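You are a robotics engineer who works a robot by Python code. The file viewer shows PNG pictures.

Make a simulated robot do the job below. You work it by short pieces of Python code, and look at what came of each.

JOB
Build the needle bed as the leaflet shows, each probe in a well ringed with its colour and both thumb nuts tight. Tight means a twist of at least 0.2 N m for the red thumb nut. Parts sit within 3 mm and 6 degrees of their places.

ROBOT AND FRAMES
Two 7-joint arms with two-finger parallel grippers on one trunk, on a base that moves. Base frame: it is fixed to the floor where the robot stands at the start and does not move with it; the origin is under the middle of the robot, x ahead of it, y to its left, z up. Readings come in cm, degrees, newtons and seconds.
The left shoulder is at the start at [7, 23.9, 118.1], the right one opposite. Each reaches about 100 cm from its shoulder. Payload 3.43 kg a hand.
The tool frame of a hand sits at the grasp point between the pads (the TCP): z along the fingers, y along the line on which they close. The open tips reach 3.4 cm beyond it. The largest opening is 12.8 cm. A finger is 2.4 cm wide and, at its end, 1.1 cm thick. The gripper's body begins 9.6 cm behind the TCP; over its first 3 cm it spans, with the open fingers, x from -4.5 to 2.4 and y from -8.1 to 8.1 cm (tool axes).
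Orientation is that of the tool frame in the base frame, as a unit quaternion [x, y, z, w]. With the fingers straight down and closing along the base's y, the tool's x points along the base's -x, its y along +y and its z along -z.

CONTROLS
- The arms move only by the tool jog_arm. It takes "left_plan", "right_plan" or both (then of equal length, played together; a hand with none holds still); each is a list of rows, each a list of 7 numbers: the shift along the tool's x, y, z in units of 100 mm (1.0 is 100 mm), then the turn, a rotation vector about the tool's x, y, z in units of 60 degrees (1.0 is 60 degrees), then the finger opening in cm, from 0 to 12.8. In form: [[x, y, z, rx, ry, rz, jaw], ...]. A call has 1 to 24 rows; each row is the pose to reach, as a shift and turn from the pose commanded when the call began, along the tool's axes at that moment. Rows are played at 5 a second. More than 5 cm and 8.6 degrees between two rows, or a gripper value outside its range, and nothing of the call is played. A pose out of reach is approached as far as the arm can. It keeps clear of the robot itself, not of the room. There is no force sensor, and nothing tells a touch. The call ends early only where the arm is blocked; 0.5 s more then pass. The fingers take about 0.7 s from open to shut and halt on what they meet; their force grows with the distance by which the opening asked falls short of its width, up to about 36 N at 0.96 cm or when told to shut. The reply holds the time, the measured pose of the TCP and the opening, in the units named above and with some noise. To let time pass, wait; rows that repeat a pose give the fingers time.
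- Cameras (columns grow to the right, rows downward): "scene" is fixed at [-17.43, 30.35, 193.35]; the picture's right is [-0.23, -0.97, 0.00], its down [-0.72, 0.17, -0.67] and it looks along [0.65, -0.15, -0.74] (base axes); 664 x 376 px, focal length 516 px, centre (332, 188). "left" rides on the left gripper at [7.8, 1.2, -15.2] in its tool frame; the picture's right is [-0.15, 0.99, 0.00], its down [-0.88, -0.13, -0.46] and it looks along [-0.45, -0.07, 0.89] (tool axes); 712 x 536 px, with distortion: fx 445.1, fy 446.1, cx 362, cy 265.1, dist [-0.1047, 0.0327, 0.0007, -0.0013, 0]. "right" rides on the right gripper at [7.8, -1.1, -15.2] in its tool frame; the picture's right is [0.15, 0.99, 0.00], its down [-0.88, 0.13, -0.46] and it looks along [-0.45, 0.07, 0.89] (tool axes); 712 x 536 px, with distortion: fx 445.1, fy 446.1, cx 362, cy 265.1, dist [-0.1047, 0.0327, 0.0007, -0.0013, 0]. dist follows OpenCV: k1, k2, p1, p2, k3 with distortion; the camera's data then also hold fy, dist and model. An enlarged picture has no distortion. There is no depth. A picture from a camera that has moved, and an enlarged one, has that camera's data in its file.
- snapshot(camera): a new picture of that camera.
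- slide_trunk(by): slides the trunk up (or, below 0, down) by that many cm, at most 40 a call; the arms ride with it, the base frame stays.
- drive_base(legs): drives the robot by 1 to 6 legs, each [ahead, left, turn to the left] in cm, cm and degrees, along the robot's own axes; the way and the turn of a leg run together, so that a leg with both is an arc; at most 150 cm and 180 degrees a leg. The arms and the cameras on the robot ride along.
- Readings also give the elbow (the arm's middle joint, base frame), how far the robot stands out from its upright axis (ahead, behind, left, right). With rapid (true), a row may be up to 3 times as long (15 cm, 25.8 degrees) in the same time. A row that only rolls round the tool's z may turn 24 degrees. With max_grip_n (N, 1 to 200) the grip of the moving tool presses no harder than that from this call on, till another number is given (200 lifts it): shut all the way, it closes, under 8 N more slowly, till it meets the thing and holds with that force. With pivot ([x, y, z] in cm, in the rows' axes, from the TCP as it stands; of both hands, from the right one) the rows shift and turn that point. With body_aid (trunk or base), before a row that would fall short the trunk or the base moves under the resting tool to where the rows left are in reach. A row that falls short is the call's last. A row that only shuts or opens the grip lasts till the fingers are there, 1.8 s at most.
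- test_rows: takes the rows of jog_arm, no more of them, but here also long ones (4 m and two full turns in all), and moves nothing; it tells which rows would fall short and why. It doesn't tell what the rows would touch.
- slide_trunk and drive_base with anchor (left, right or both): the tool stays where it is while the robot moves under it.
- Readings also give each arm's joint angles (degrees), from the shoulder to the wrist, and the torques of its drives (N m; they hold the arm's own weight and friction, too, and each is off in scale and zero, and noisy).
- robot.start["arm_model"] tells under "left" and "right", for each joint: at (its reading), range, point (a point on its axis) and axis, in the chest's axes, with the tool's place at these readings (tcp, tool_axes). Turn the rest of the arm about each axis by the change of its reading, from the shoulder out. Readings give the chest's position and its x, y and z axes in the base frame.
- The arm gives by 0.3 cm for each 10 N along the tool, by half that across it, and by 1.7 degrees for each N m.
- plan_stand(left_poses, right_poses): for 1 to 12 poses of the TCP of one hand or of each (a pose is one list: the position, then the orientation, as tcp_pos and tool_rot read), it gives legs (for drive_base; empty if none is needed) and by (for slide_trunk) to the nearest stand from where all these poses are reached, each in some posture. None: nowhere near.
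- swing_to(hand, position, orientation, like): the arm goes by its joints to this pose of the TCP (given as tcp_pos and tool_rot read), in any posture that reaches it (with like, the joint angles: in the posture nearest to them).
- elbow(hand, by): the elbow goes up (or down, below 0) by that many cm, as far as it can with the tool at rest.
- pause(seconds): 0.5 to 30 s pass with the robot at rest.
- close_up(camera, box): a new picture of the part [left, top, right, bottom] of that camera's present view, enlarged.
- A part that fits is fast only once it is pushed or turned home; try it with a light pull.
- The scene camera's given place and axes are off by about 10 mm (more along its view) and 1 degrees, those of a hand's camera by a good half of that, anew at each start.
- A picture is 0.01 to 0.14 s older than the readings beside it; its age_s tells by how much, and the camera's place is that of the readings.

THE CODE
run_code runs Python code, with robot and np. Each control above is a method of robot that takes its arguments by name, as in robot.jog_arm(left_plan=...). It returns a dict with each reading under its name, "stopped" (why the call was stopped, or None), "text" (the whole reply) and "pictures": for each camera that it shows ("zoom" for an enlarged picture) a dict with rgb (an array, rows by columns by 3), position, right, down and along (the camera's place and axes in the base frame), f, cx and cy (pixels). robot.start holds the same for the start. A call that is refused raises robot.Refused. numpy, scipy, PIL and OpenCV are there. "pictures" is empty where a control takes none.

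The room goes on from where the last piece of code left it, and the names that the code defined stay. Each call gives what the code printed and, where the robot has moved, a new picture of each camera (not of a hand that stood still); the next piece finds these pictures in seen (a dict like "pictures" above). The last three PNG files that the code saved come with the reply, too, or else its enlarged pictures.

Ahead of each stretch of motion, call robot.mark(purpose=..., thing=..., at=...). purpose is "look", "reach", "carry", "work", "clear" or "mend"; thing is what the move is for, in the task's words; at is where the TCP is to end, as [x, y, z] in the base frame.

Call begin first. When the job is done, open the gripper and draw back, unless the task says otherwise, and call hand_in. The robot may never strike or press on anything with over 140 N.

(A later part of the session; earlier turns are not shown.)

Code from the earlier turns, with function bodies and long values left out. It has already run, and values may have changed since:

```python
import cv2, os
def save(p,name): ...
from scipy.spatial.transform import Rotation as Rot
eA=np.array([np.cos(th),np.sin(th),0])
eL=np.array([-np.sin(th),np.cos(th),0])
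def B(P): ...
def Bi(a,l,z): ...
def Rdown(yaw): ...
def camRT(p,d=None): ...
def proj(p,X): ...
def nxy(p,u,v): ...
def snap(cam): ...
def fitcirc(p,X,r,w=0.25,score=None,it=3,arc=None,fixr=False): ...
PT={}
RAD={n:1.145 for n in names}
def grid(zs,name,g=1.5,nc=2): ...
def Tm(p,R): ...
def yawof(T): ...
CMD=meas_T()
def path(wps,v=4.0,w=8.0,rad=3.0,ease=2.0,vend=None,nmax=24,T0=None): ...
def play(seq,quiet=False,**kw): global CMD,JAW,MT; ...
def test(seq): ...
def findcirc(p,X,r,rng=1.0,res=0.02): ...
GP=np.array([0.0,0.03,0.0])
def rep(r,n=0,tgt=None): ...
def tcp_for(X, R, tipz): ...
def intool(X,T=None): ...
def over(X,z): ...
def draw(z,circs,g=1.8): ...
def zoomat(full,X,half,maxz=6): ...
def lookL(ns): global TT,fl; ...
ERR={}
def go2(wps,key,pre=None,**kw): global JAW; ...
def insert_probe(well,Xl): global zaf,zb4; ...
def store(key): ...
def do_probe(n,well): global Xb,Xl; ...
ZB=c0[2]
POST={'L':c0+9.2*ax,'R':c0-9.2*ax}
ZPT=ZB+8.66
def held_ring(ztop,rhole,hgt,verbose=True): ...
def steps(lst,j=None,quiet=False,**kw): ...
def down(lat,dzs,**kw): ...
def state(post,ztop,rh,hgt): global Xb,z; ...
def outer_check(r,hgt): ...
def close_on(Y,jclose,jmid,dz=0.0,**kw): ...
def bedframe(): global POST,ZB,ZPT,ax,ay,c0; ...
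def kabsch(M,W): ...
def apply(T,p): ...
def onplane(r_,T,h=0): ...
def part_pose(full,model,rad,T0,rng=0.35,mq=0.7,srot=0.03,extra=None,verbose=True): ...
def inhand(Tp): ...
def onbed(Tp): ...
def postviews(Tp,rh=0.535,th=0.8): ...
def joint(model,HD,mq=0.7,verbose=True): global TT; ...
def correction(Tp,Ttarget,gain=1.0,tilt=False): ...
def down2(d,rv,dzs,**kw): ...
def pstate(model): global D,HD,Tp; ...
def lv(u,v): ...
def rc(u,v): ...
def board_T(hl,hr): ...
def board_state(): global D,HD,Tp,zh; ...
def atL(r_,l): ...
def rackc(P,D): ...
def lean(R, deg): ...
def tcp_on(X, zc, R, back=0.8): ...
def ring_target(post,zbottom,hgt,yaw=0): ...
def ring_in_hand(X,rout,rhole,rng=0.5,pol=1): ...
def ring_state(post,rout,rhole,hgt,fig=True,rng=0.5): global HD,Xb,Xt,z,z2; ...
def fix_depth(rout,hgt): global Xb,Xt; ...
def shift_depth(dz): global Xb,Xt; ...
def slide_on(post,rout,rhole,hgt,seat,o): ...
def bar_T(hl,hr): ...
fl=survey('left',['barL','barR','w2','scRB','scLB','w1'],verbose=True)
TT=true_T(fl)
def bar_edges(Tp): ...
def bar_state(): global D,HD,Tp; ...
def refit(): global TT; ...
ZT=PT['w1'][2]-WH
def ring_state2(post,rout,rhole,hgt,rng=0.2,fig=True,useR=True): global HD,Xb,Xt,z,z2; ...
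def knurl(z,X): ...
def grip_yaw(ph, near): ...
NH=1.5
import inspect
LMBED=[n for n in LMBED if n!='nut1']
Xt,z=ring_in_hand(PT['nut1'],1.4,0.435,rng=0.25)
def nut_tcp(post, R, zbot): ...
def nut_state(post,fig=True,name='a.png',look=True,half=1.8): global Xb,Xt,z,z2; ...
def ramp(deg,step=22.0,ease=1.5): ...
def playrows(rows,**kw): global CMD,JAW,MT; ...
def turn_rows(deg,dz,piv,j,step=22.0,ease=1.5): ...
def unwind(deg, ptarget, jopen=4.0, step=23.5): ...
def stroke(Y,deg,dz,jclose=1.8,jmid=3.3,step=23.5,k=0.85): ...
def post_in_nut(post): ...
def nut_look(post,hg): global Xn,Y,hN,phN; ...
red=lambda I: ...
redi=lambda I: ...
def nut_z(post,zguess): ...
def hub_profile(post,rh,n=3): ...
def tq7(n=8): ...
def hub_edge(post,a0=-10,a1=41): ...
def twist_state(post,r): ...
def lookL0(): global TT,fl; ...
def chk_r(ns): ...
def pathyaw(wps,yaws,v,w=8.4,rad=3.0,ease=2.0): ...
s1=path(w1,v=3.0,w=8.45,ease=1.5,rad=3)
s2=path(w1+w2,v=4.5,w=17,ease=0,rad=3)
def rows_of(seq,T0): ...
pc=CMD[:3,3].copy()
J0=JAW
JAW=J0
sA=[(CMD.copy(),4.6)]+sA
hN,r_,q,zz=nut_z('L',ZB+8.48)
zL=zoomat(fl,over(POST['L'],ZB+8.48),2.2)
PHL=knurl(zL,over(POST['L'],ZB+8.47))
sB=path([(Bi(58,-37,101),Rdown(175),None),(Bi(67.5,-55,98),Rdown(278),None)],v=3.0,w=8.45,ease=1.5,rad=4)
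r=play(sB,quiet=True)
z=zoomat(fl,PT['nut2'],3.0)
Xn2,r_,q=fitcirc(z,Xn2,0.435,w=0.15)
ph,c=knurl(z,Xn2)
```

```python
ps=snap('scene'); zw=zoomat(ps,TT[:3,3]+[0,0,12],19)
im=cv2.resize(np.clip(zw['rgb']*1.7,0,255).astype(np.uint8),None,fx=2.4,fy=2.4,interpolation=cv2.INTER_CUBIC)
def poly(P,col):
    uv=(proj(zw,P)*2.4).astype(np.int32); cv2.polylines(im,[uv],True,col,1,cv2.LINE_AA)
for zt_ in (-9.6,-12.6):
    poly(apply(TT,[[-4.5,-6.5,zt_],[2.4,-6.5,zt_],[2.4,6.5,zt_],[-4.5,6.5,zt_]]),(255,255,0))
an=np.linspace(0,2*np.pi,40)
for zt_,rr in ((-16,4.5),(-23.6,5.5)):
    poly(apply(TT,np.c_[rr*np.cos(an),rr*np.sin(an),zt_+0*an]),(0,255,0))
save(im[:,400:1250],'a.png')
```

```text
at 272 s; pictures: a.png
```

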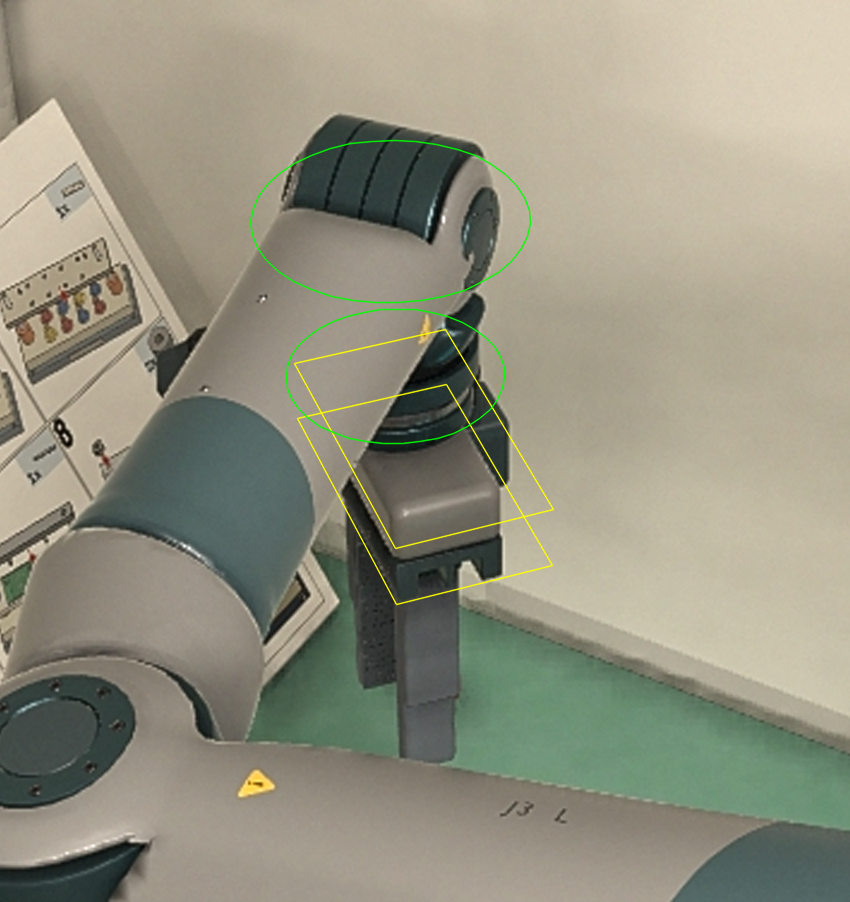

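```python
PT['nut2']=Xn2.copy(); RAD['nut2']=0.435
R2=Rdown(312); tg=tcp_for(Xn2,R2,ZT+0.55)
r=go2([(Bi(71.5,-63,94.5),Rdown(308),None),(over(tg,90.0),R2,None),(tg,R2,None)],'n2',v=[3,2.6,1.6],w=8,ease=2,rad=2.5)
print(r["left joints allow a turn about the tool's z of"])
lookL(LMBED+['nut2']); Y=intool(Xn2,TT)-GP; print(Y,B(TT[:3,3]))
z=zoomat(fl,Xn2,2.6); print(knurl(z,Xn2),yawof(TT))
grid([draw(z,[(Xn2,0.435,(0,255,255))],1.5)],'a.png',g=1.2,nc=1)
```

```text
t 275.9 rows 12 at [ 74.413 -68.743  86.203] miss [-0.1   -0.263  0.225] yaw -48.11 tilt [-0.36  0.07] w 4.63 err [-0.04 -0.32  0.37]
   q [68.0, 28.8, -68.4, 43.3, -110.5, 83.0, 144.1] tq [29.56, 3.46, 7.34, 2.76, -0.09, 0.25, 0.03] elb [ 55. -41. 115.] chest 128.67
[310.0, -30.0]
 loc left 135 ['nut2'] adj [ 0.03  0.12 -0.06] [0.12 0.07 0.  ] maxres 0.05 mrad
[0.106 0.063 2.582] [ 74.454 -68.589  86.126]
(np.float64(22.778786761308467), np.float64(0.6028992259169667)) -48.111003698023865
at 276 s; pictures: scene, left, a.png
```

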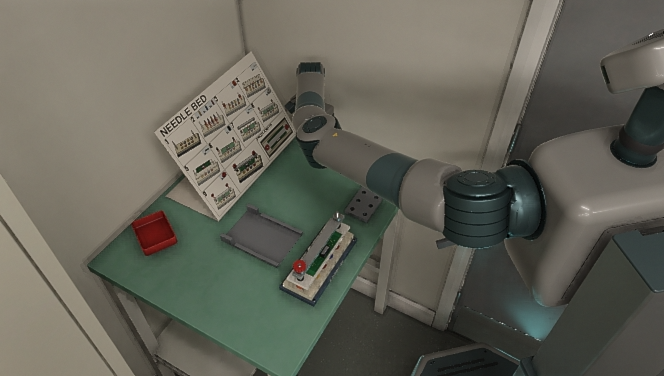

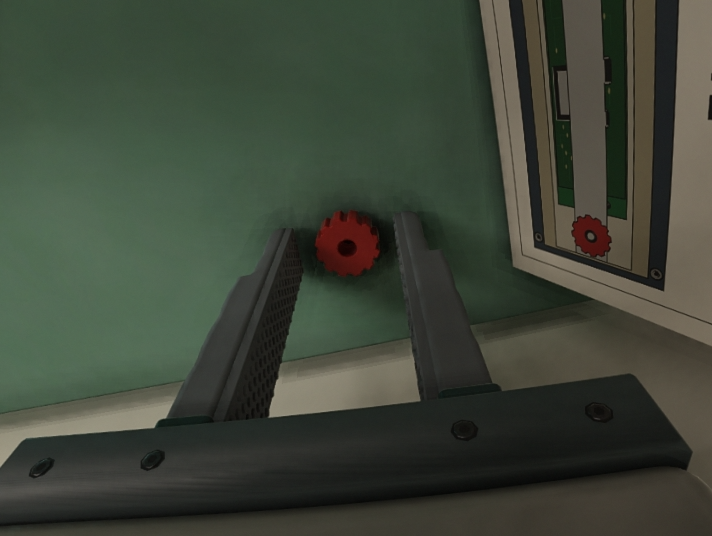

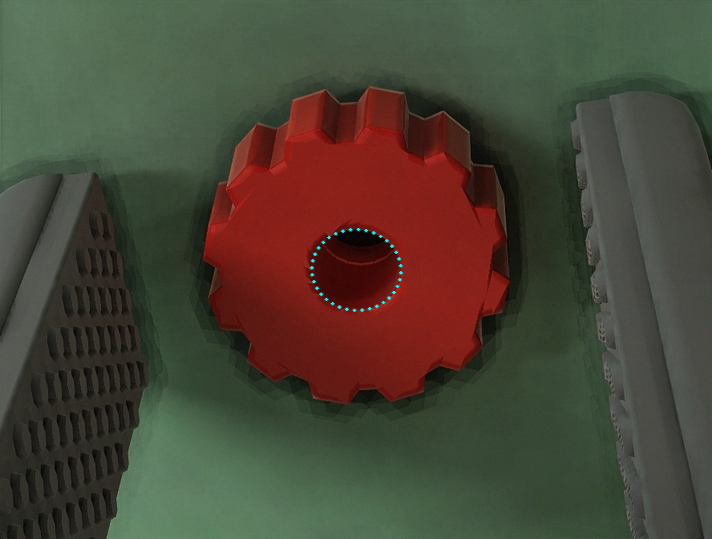

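```python
r=close_on(Y,1.8,3.6,0.42)
lookL(LMBED); z=zoomat(fl,Xn2,1.8)
X1=findcirc(z,Xn2,0.435,0.4); Xh,rh,qh=fitcirc(z,X1,0.435,w=0.08); print(B(Xh-Xn2),rh,qh)
print(intool(Xh,TT)-GP, knurl(z,Xh),yawof(TT))
HD=np.linalg.inv(TT)@Tm(Xh,np.eye(3))
grid([draw(z,[(Xh,0.435,(0,255,255)),(Xh,1.5,(0,255,255))],1.5)],'a.png',g=1.2,nc=1)
```

```text
t 276.6 rows 2 at [ 74.308 -68.613  85.975] miss None yaw -48.21 tilt [-0.41 -0.16] w 2.86 err [-0.22 -0.29  0.56]
   q [67.9, 28.7, -68.4, 42.8, -110.5, 82.7, 143.7] tq [25.28, 2.94, 5.7, 1.47, -0.22, 0.37, 0.07] elb [ 55. -41. 115.] chest 128.74
 loc left 136 [] adj [0. 0. 0.] [0. 0. 0.] maxres None mrad
[-0.211 -0.053  0.   ] 0.4322903188806963 0.9
[0.088 0.003 2.431] (np.float64(23.418528505375516), np.float64(0.39950687837283155)) -48.20870946946352
at 277 s; pictures: scene, left, a.png
```

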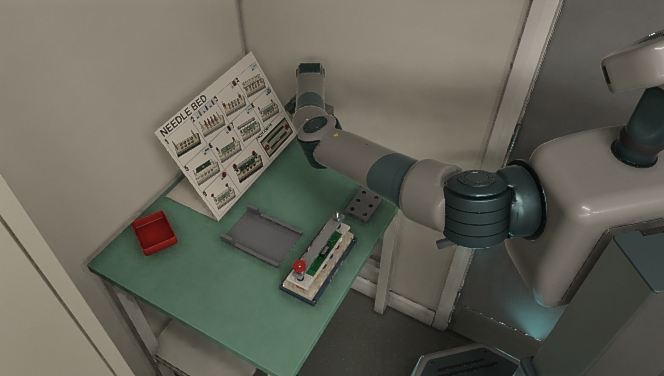

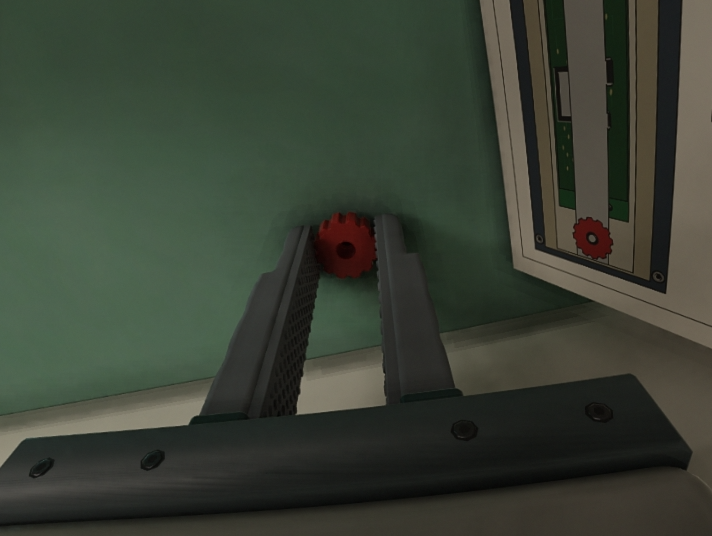

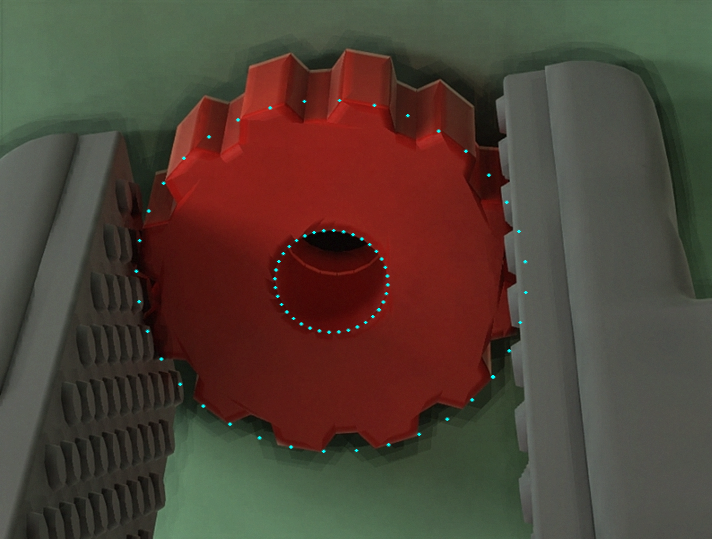

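```python
ERR['p2']=(Bi(-0.08,0.02,0.07)-Bi(0,0,0),ERR['p1'][1])
R3=Rdown(285); tgt=nut_tcp('R',R3,ZPT+0.7); print(B(tgt))
P0=TT[:3,3]
wps=[(P0+Bi(-1.0,1.0,7.0)-Bi(0,0,0),Rdown(310),None),(Bi(58,-49.5,99.8),Rdown(293),None),(tgt,R3,None)]
seq=go2(wps,'p2',v=[2.2,3.0,2.2],w=8,ease=2.5,rad=[4,5],dry=True)
for T,j in seq: print(B(T[:3,3]).round(1),round(yawof(T),1),end='; ')
robot.mark(purpose='carry',thing='red thumb nut',at=[float(x) for x in nut_tcp('R',R3,ZB+7.47)])
r=go2(wps,'p2',v=[2.2,3.0,2.2],w=8,ease=2.5,rad=[4,5])
print(r["left joints allow a turn about the tool's z of"])
o,X3=nut_state('R')
```

```text
[ 50.395 -40.761  98.35 ]
19 rows every row is in reach
[ 74.5 -68.3  85.8] -48.0; [ 74.3 -68.1  87.1] -48.4; [ 74.  -67.8  89.3] -48.9; [ 73.4 -67.1  91.2] -49.5; [ 72.  -65.6  93. ] -51.2; [ 70.2 -63.5  94. ] -53.4; [ 68.3 -61.3  94.9] -55.4; [ 66.5 -59.2  95.8] -57.5; [ 64.6 -57.   96.6] -59.5; [ 62.7 -54.9  97.5] -61.6; [ 60.9 -52.8  98.4] -63.6; [ 59.  -50.6  99. ] -65.7; [ 57.3 -48.6  99.3] -67.5; [ 55.9 -47.   99.3] -69.0; [ 54.5 -45.4  99. ] -70.5; [ 53.  -43.7  98.8] -72.0; [ 51.6 -42.1  98.5] -73.5; [ 50.8 -41.1  98.3] -74.4; [ 50.5 -40.8  98.3] -74.7; t 280.9 rows 19 at [ 50.294 -40.852  98.443] miss [-0.1   -0.091  0.093] yaw -74.8 tilt [0.22 0.07] w 2.86 err [-0.18 -0.07  0.16]
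   q [55.4, 76.2, -64.0, 134.1, -101.3, 89.9, 161.6] tq [11.35, 10.63, 8.74, 1.83, -0.05, 0.26, -0.04] elb [ 55.  -7. 123.] chest 129.03
[330.0, -10.0]
 loc left 137 ['scRB', 'hb0', 'hb1', 'hb2', 'hf2'] adj [-0.02  0.02 -0.01] [-0.02  0.03  0.03] maxres 0.13 mrad
 hole L [-0.     0.001  0.   ] 0.429 0.97 | stereo [-0.017 -0.017 -0.05 ] gap 0.001 r 0.437 q 0.83
 bottom off/height [-0.118 -0.065  9.449] in tool [0.089 0.002 2.431] stereo in tool [ 0.065 -0.003  2.481]
at 281 s; pictures: scene, left, a.png
```

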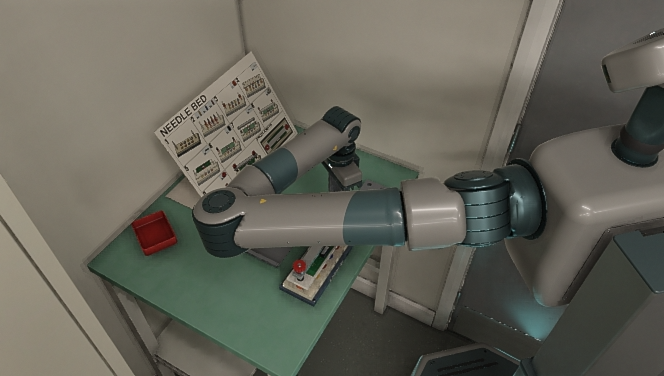

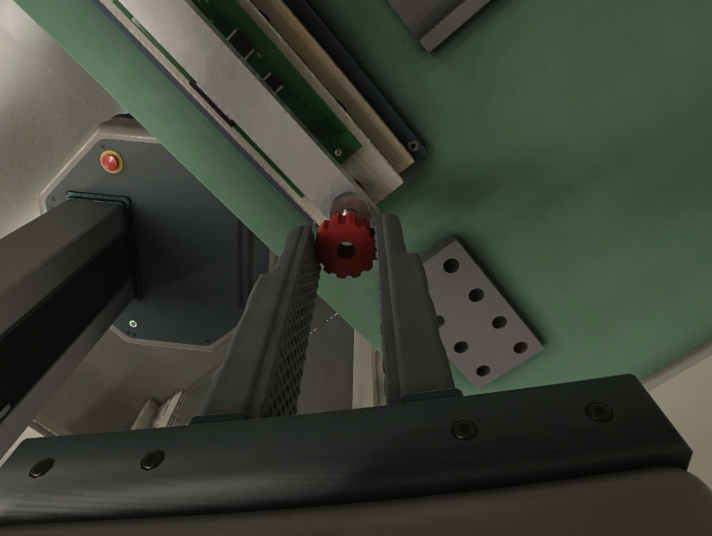

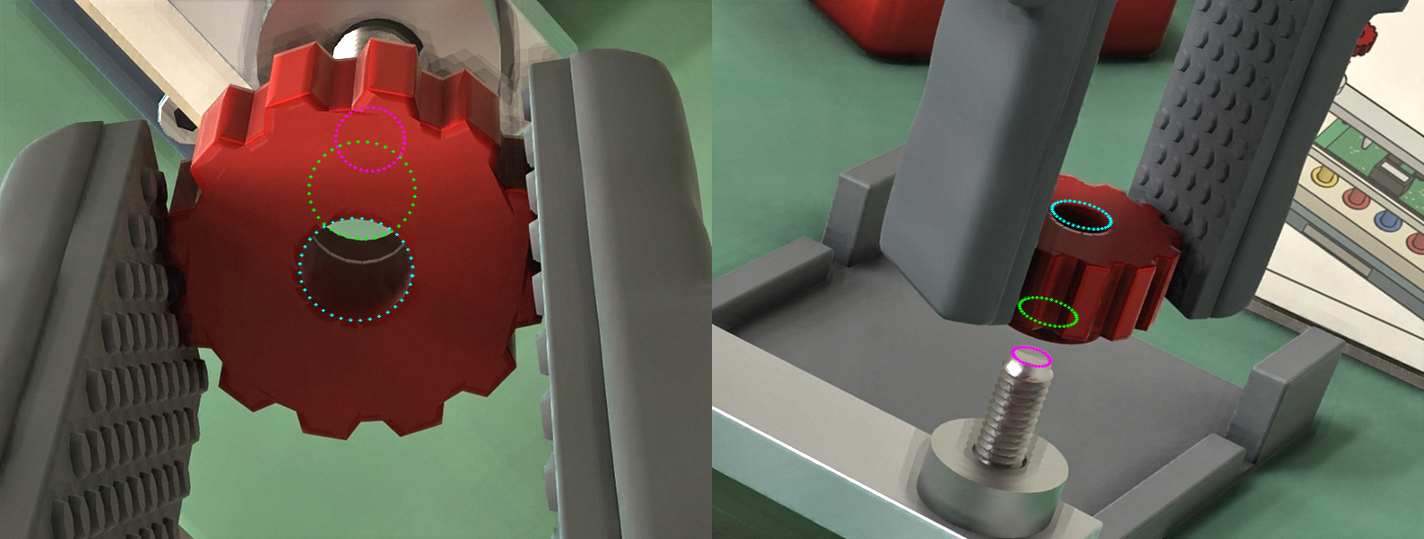

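```python
HD[:3,3]=intool(X3,TT)
lat=0.12*eA+0.07*eL
r=down(lat,[0.33,0.55])
o,X3=nut_state('R')
```

```text
t 282.2 rows 2 at [ 50.498 -40.83   97.822] miss None yaw -74.84 tilt [ 0.25 -0.04] w 2.86 err [-0.1  -0.12  0.09]
   q [54.8, 76.2, -64.3, 133.7, -102.0, 89.2, 161.1] tq [11.41, 9.46, 8.91, 1.38, -0.11, 0.23, 0.03] elb [ 54.  -7. 122.] chest 129.03
 loc left 138 ['scRB', 'hb0', 'hb1', 'hb2', 'hf2'] adj [-0.03  0.07  0.02] [-0.03  0.07  0.04] maxres 0.09 mrad
 hole L [-0.001  0.001  0.   ] 0.43 0.93 | stereo [0.019 0.014 0.051] gap 0.007 r 0.441 q 0.88
 bottom off/height [ 0.052 -0.007  8.808] in tool [ 0.066 -0.005  2.48 ] stereo in tool [0.087 0.004 2.43 ]
at 282 s; pictures: scene, left, a.png
```

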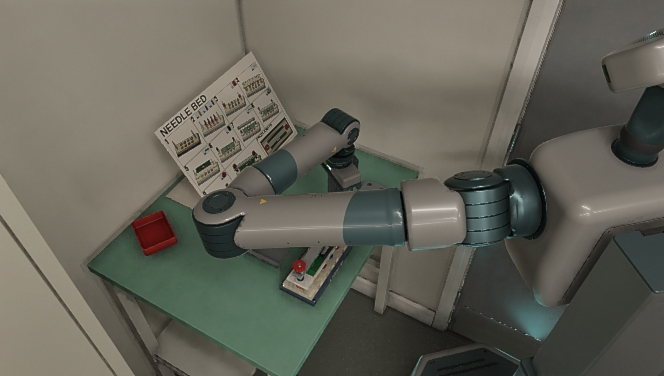

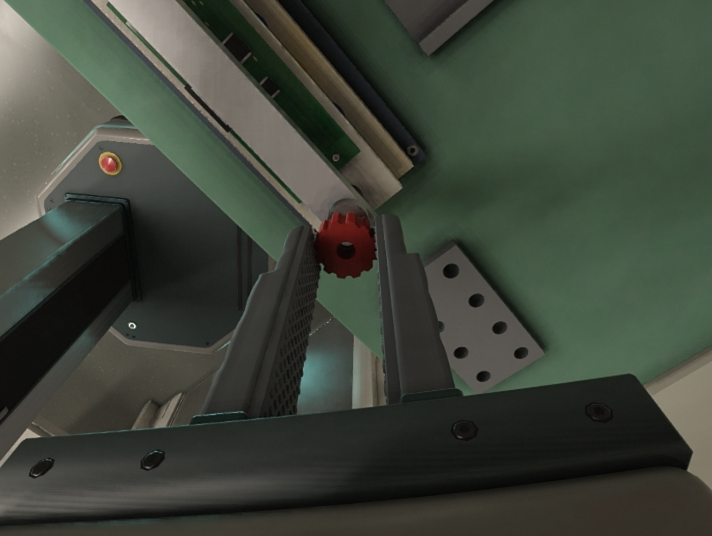

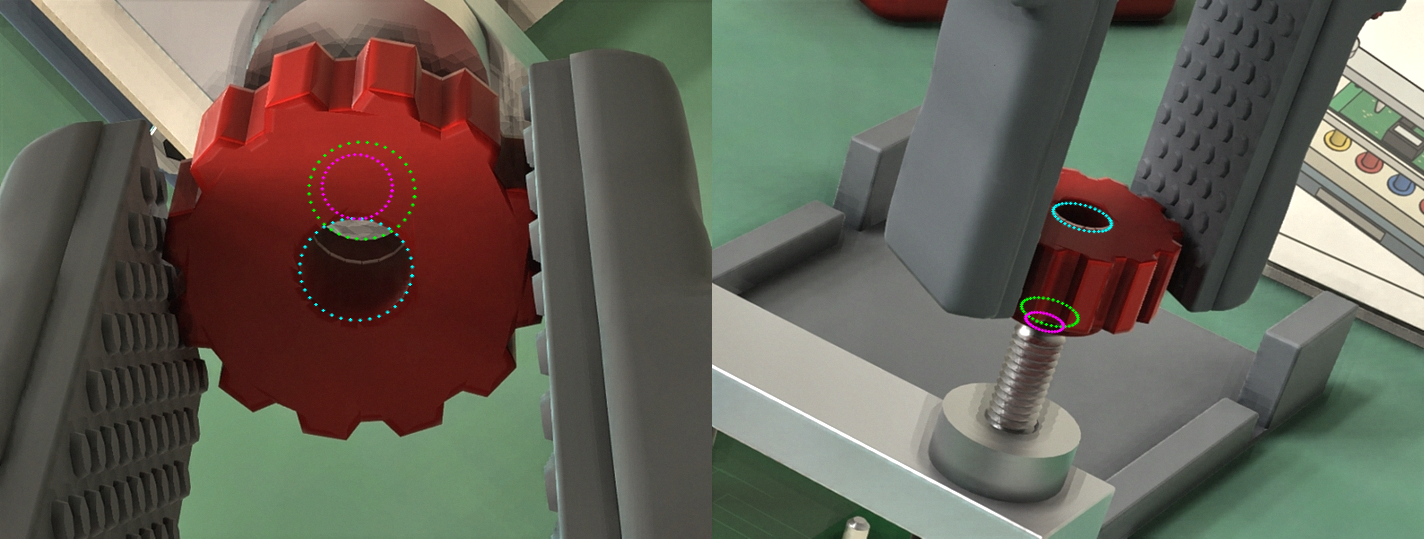

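```python
HD[:3,3]=intool((X3+Xt)/2,TT)
h0=o[2]+0.025
r=down(-0.05*eA,[0.2,0.42,0.65])
o,X3=nut_state('R',fig=False); h1=o[2]
if h1<h0-0.5 and abs(intool(Xt,TT)[2]-HD[2,3])<0.1:
    d=h1-7.47+0.22
    r=down(-(o[0]*eA+o[1]*eL),[d*0.35,d*0.7,d])
    o,X3=nut_state('R'); print(nut_z('R',Xt[2])[:3])
```

```text
t 283.3 rows 3 at [ 50.382 -40.721  97.116] miss None yaw -74.84 tilt [0.14 0.01] w 2.86 err [-0.16 -0.01  0.04]
   q [54.0, 76.1, -64.7, 133.5, -103.0, 88.5, 161.2] tq [10.38, 10.18, 9.12, 0.99, -0.26, 0.12, 0.1] elb [ 55.  -7. 122.] chest 129.03
 loc left 139 ['scRB', 'hb0', 'hb1', 'hb2', 'hf2'] adj [-0.01 -0.01 -0.01] [-0.02 -0.01  0.06] maxres 0.13 mrad
 hole L [-0.001 -0.     0.   ] 0.43 0.97 | stereo [0.009 0.005 0.022] gap 0.006 r 0.439 q 0.83
 bottom off/height [-0.018  0.012  8.098] in tool [ 0.076 -0.001  2.455] stereo in tool [0.085 0.003 2.433]
t 284.1 rows 3 at [ 50.447 -40.792  96.506] miss None yaw -74.7 tilt [0.16 0.09] w 2.86 err [-0.12 -0.07  0.27]
   q [53.3, 75.9, -65.0, 133.1, -103.8, 87.9, 161.0] tq [10.32, 10.48, 9.17, 1.25, -0.65, 0.19, 0.24] elb [ 54.  -7. 122.] chest 129.03
 loc left 140 ['scRB', 'hb0', 'hb1', 'hb2', 'hf2'] adj [-0.03  0.03 -0.  ] [-0.03  0.05 -0.08] maxres 0.13 mrad
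 hole L [-0.     0.002  0.   ] 0.425 0.84 | stereo [-0.004 -0.005 -0.012] gap 0.001 r 0.434 q 0.9
 bottom off/height [-0.004  0.012  7.493] in tool [ 0.078 -0.002  2.455] stereo in tool [ 0.072 -0.003  2.467]
(np.float64(7.460327391567503), np.float64(0.4438163399998599), 0.6777777777777778)
at 284 s; pictures: scene, left, a.png
```

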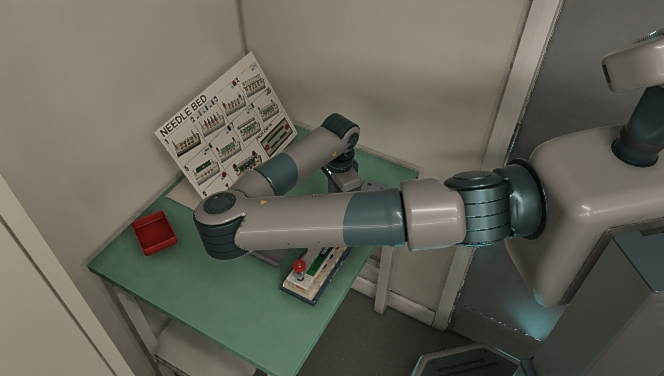

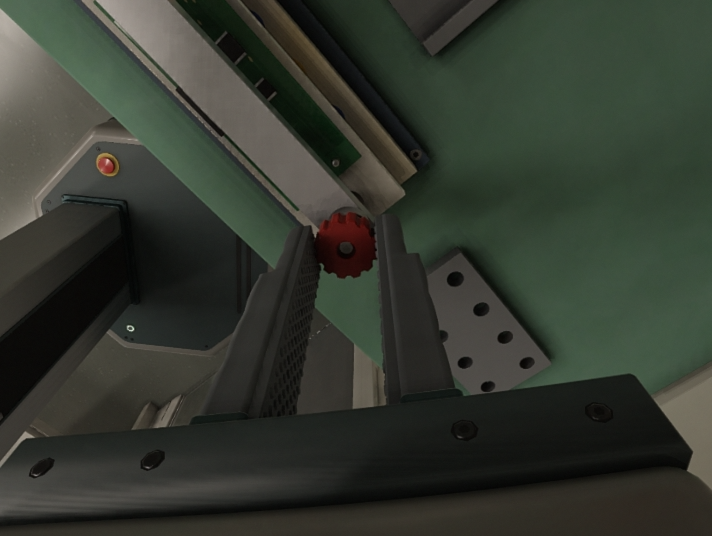

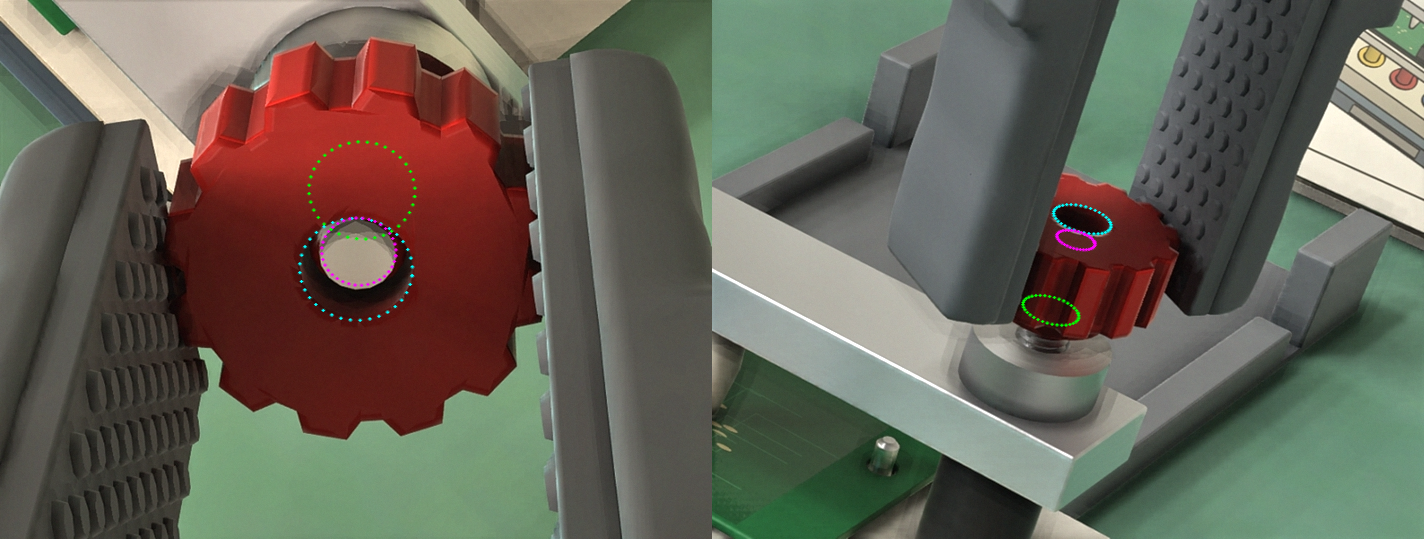

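```python
PIV=HD[:3,3].copy()
rows=turn_rows(330,0.04,PIV,JAW,step=23.5); print(robot.test_rows(left_plan=[[float(x) for x in w] for w in rows])['text'])
robot.mark(purpose='work',thing='red thumb nut',at=[float(x) for x in TT[:3,3]-[0,0,0.8]])
r=playrows(rows); rep(r,len(rows)); print(r["left joints allow a turn about the tool's z of"], B(CMD[:3,3]))
o,X3=nut_state('R'); print(nut_z('R',Xt[2])[:3])
```

```text
every row is in reach
t 287.9 rows 16 at [ 50.432 -40.854  96.415] miss None yaw -44.93 tilt [-0.06  0.12] w 2.86 err [-0.16 -0.12  0.22]
   q [63.4, 76.6, -77.1, 132.9, -103.4, 84.7, -168.5] tq [9.94, 7.4, 7.56, 1.28, -0.2, -0.02, 0.06] elb [ 55.  -8. 124.] chest 129.02
[0.0, -340.0] [ 50.592 -40.738  96.192]
 loc left 141 ['scRB', 'hf0', 'hf1', 'hf2'] adj [ 0.01  0.06 -0.04] [0.06 0.03 0.06] maxres 0.22 mrad
 hole L [0.003 0.007 0.   ] 0.431 0.86 | stereo [ 0.013 -0.059 -0.041] gap 0.084 r 0.407 q 0.58
 bottom off/height [0.021 0.006 7.352] in tool [0.084 0.002 2.455] stereo in tool [0.025 0.017 2.495]
(np.float64(7.4113788450130755), np.float64(0.44451618381357133), 0.45555555555555555)
at 288 s; pictures: scene, left, a.png
```

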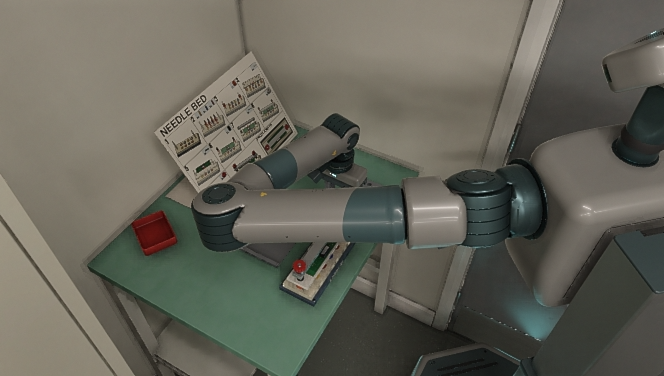

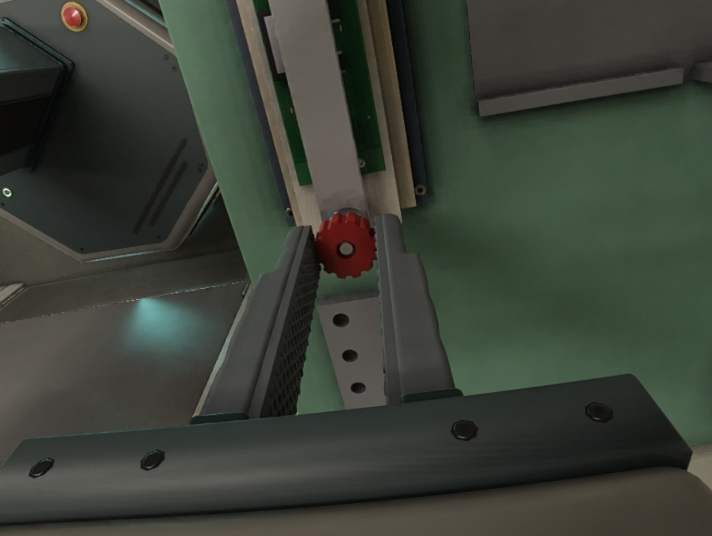

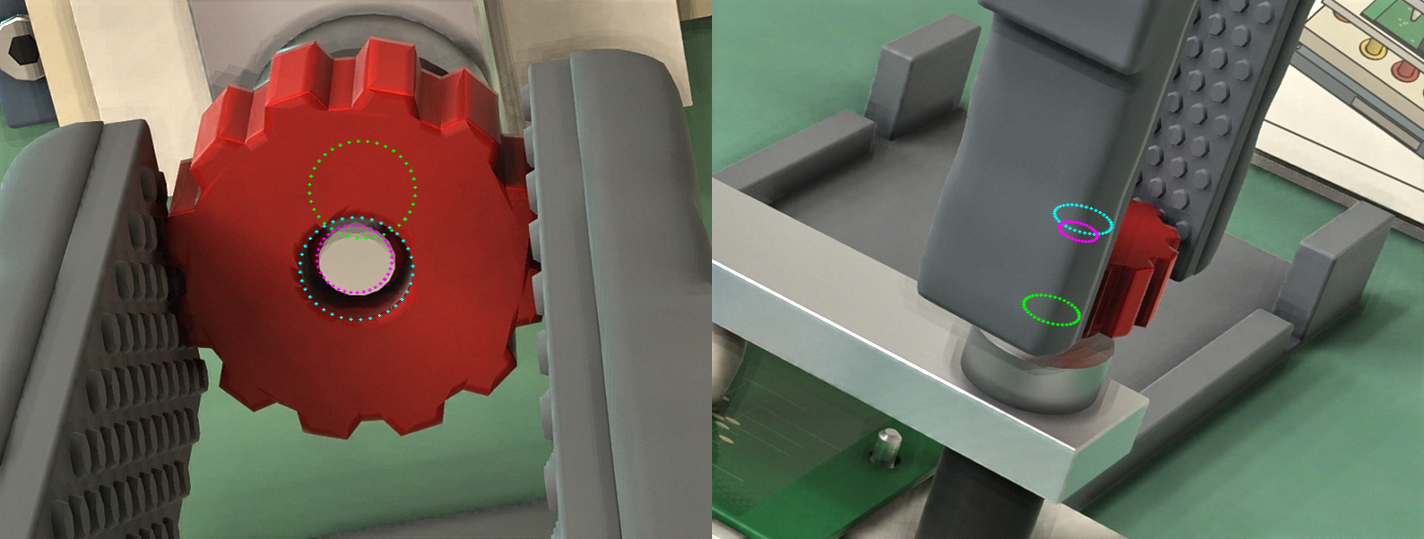

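```python
PC=Bi(50.585,-40.69,0)
r=unwind(330,over(PC,ZB+7.36+NH+2.15-0.04)); nut_look('R',7.36)
assert abs(hN-7.36)<0.06 and np.hypot(*Y[:2])<0.3
r=stroke(Y,330,0.12,k=0.6); print(B(CMD[:3,3]))
lookL(LMBED); zz=post_in_nut('R')
```

```text
t 292.2 rows 17 at [ 50.433 -40.752  96.109] miss None yaw -74.81 tilt [ 0.06 -0.13] w 4.0 err [-0.15 -0.06  0.08]
   q [53.9, 76.1, -66.3, 133.1, -104.1, 87.0, 160.9] tq [10.59, 9.95, 9.43, 1.93, -0.26, 0.21, 0.25] elb [ 54.  -7. 122.] chest 128.87
 loc left 142 ['scRB', 'hb0', 'hb1', 'hb2'] adj [-0.01  0.03 -0.01] [0.01 0.03 0.  ] maxres 0.08 mrad
 height 7.345 0.441 0.92
 nut in tool [0.044 0.    2.197]
 knurl 26.5 yaw -74.8 grip yaw -78.5
t 296.5 rows 17 at [ 50.43  -40.836  95.969] miss None yaw -44.77 tilt [0.09 0.06] w 2.88 err [-0.15 -0.15  0.06]
   q [64.4, 76.9, -78.6, 133.1, -103.8, 84.0, -168.2] tq [10.91, 9.18, 8.47, 1.15, 0.37, 0.87, 0.0] elb [ 55.  -7. 124.] chest 128.86
[0.0, -340.0]
[ 50.585 -40.69   95.909]
 loc left 143 ['scRF', 'scRB', 'hf0', 'hf1', 'hf2'] adj [ 0.02  0.11 -0.04] [-0.05 -0.09 -0.12] maxres 0.41 mrad
 post tip [0.018 0.005 0.   ] 0.298 0.97 in tool [0.069 0.004 2.221]
at 296 s; pictures: scene, left, a.png
```

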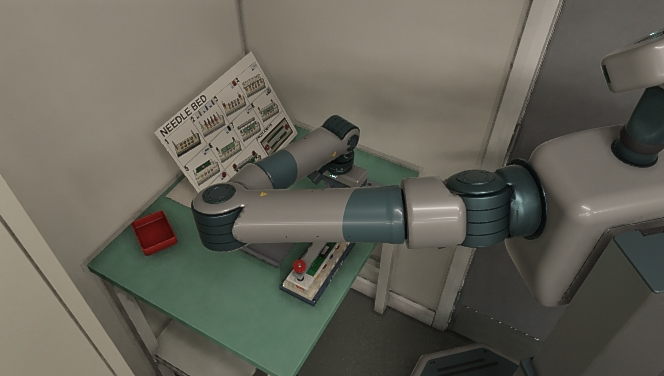

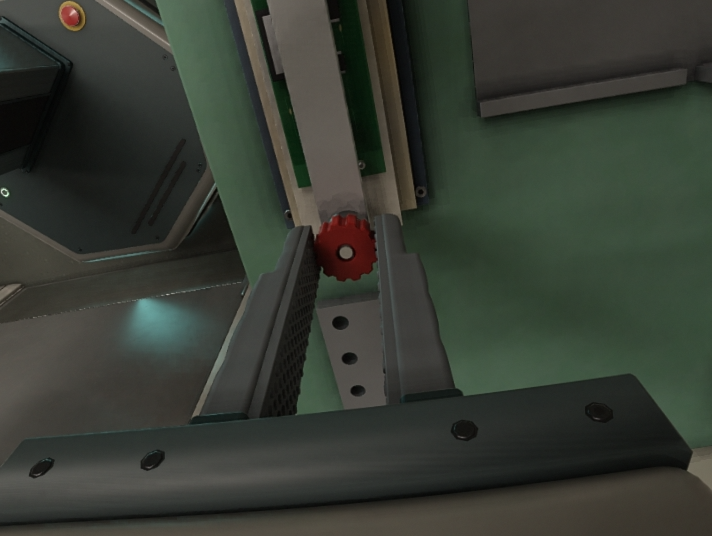

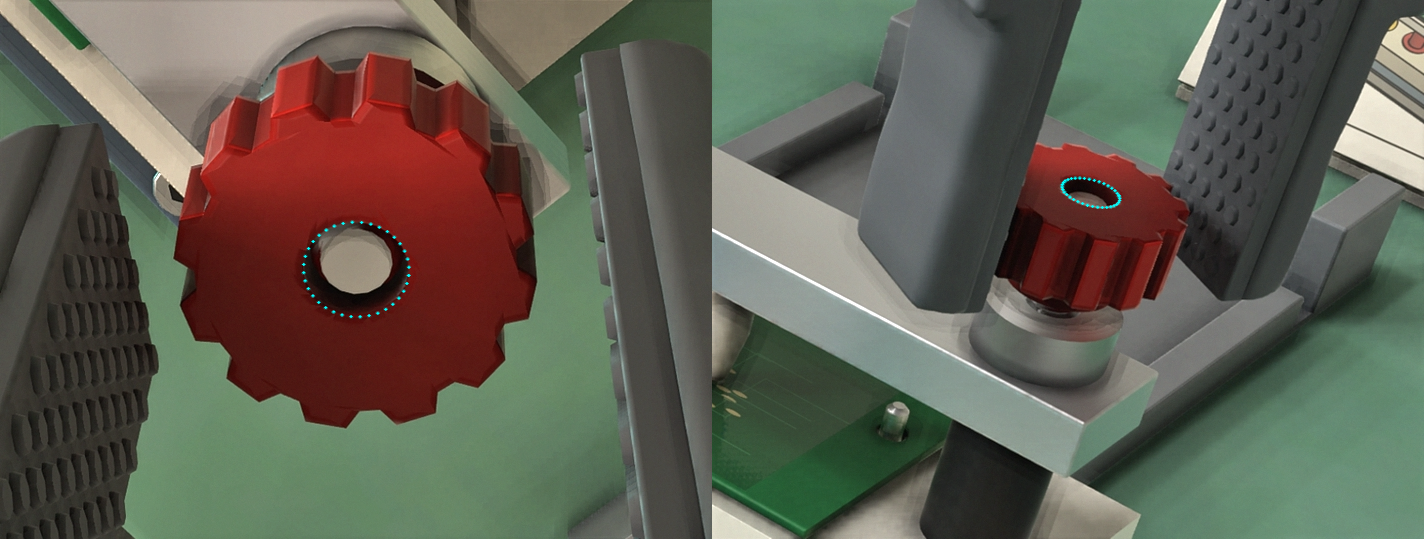

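```python
r=unwind(330,CMD[:3,3].copy()); nut_look('R',7.235)
assert abs(hN-7.235)<0.05 and np.hypot(*Y[:2])<0.3
r=stroke(Y*(np.hypot(*Y[:2])>0.15),330,0.12,k=0.6); print(B(CMD[:3,3]))
lookL(LMBED); zz=post_in_nut('R')
assert r['left_joint torques'][6]>-0.17
r=unwind(330,CMD[:3,3].copy()); nut_look('R',7.12); hub_edge('R',-10,41)
```

```text
t 300.8 rows 17 at [ 50.406 -40.502  95.94 ] miss None yaw -74.73 tilt [ 0.1  -0.08] w 3.97 err [-0.18  0.19  0.03]
   q [52.0, 76.2, -64.7, 132.9, -104.5, 87.0, 160.6] tq [10.98, 10.79, 9.1, 1.16, -0.07, 0.14, 0.14] elb [ 54.  -7. 122.] chest 129.09
 loc left 144 ['scRB', 'hb0', 'hb1', 'hb2'] adj [ 0.02 -0.04  0.  ] [-0.03 -0.08  0.01] maxres 0.09 mrad
 height 7.233 0.435 0.94
 nut in tool [-0.093  0.066  2.155]
 knurl 26.3 yaw -74.7 grip yaw -78.7
t 305.2 rows 17 at [ 50.365 -40.648  95.853] miss None yaw -44.72 tilt [0.   0.13] w 2.88 err [-0.22  0.04  0.06]
   q [63.9, 76.9, -78.1, 132.9, -103.6, 84.2, -168.4] tq [12.36, 7.36, 10.44, 1.03, -0.57, -0.29, 0.08] elb [ 55.  -7. 124.] chest 128.71
[0.0, -340.0]
[ 50.585 -40.69   95.789]
 loc left 145 ['scRB', 'hf0', 'hf1', 'hf2'] adj [0.04 0.04 0.  ] [ 0.09 -0.   -0.02] maxres 0.1 mrad
 post tip [-0.019 -0.012  0.   ] 0.298 1.0 in tool [-0.122 -0.003  2.127]
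t 309.4 rows 17 at [ 50.424 -40.758  95.801] miss None yaw -75.02 tilt [-0.21 -0.11] w 3.97 err [-0.16 -0.07  0.01]
   q [53.3, 76.2, -66.1, 132.8, -104.1, 86.7, 160.5] tq [10.69, 11.05, 9.54, 1.31, -0.13, 0.17, 0.04] elb [ 55.  -7. 122.] chest 128.9
 loc left 146 ['scRB', 'hb0', 'hb1', 'hb2'] adj [-0.    0.09  0.03] [0.02 0.04 0.07] maxres 0.12 mrad
 height 7.116 0.438 0.87
 nut in tool [-0.006  0.037  2.148]
 knurl 26.7 yaw -75.0 grip yaw -78.3
6.85:61/64 6.87:62/62 6.89:54/47 6.91:41/26 6.93:38/19 6.95:37/18 6.97:37/19 6.99:37/20 7.01:38/21 7.03:37/19 7.05:34/16 7.07:33/16 7.09:34/17 7.11:35/18 7.13:35/19 7.15:27/13 7.17:16/5 7.19:20/7 7.21:27/10 7.23:30/10 7.25:34/11 7.27:39/13 7.29:41/13 7.31:44/13 7.33:44/12
at 309 s; pictures: scene, left, a.png, b.png
```

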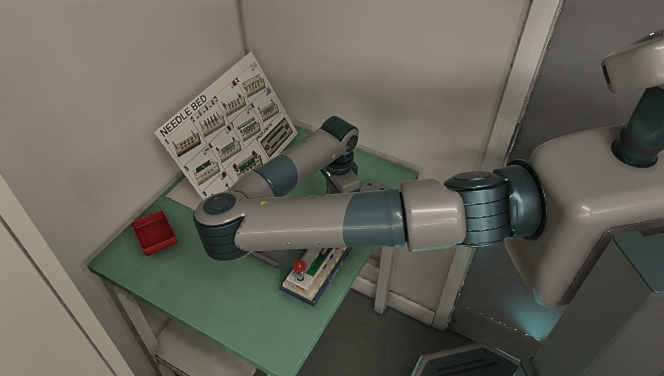

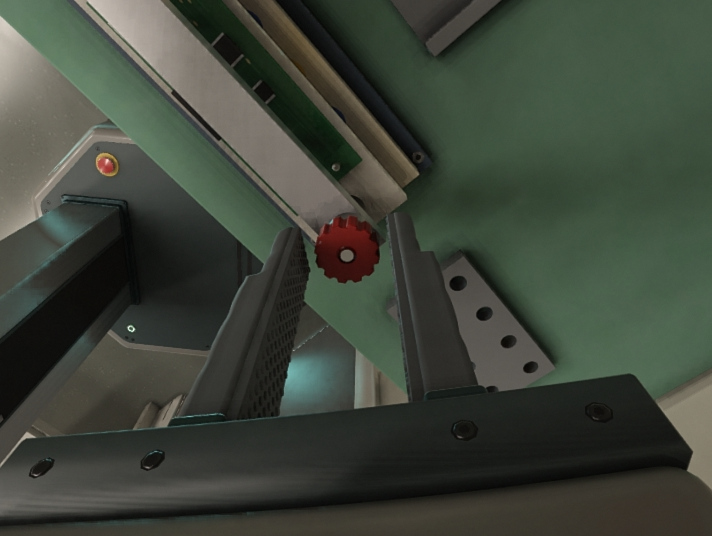

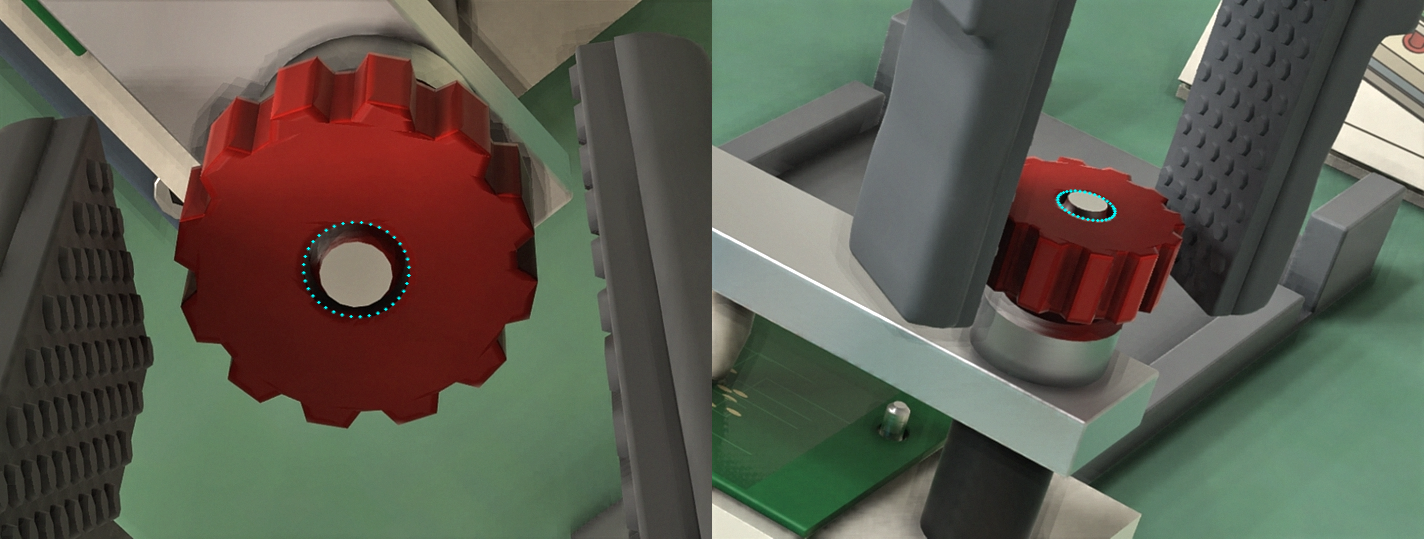

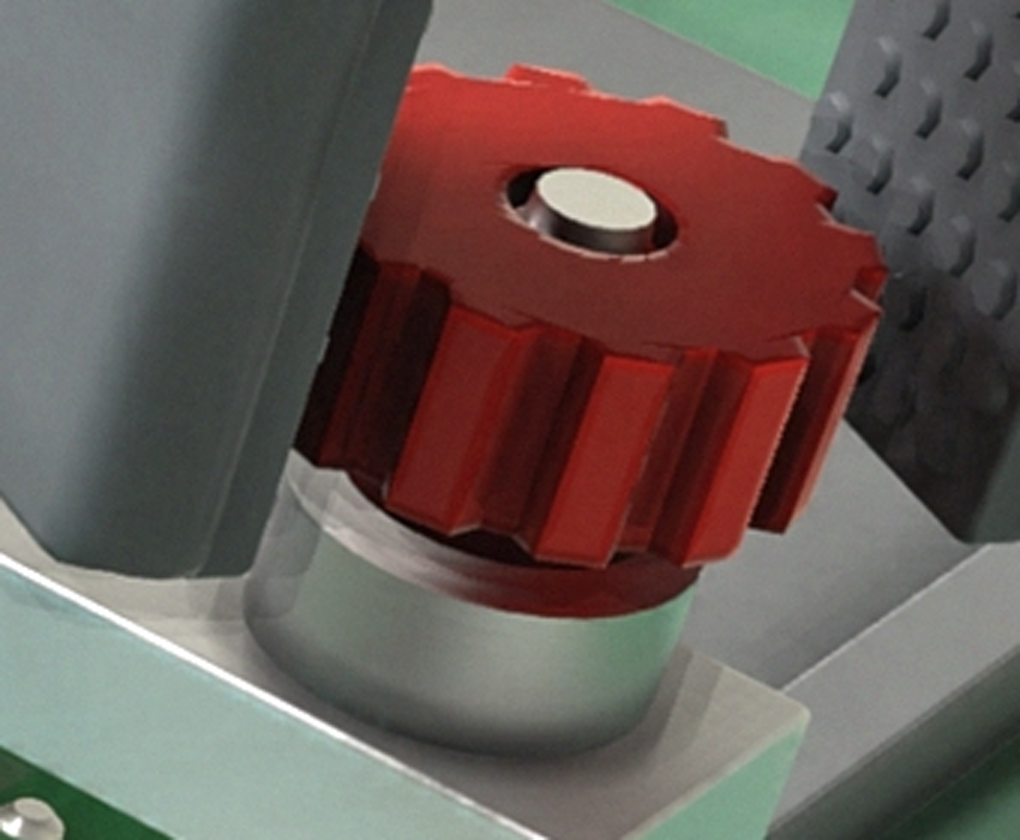

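```python
r=stroke(Y*0,330,0.11); 
tq,rel,zz=twist_state('R',r)
if tq>-0.17:
    r=unwind(240,CMD[:3,3].copy()); nut_look('R',7.0)
```

```text
t 313.7 rows 17 at [ 50.512 -40.756  95.684] miss None yaw -44.55 tilt [-0.02  0.05] w 2.86 err [-0.07 -0.07  0.  ]
   q [64.7, 76.9, -79.0, 133.0, -103.7, 83.9, -168.0] tq [12.2, 7.4, 10.15, 1.08, -0.04, 0.55, 0.08] elb [ 55.  -7. 124.] chest 128.55
[0.0, -340.0]
 t 313.7 cmd yaw -44.7 lag 0.15 tq7 0.08 q7 -168.0 w 2.86 knurl 27.8 rel 12.4 (0.34)
t 317.2 rows 13 at [ 50.335 -40.65   95.752] miss None yaw -164.82 tilt [ 0.25 -0.01] w 3.97 err [-0.25  0.04  0.07]
   q [55.2, 76.1, -68.5, 133.0, -104.6, 86.4, 71.3] tq [10.82, 9.36, 9.16, 1.59, -0.2, 0.25, 0.13] elb [ 55.  -8. 122.] chest 129.05
 loc left 148 ['scLB', 'scRB', 'hb0', 'hf0', 'hb1', 'hf1', 'hf2'] adj [-0.02  0.01 -0.06] [-0.05 -0.04 -0.01] maxres 0.15 mrad
 height 6.987 0.411 0.71
 nut in tool [ 0.141 -0.041  2.147]
 knurl 26.3 yaw -164.8 grip yaw -168.7
at 317 s; pictures: scene, left, a.png
```

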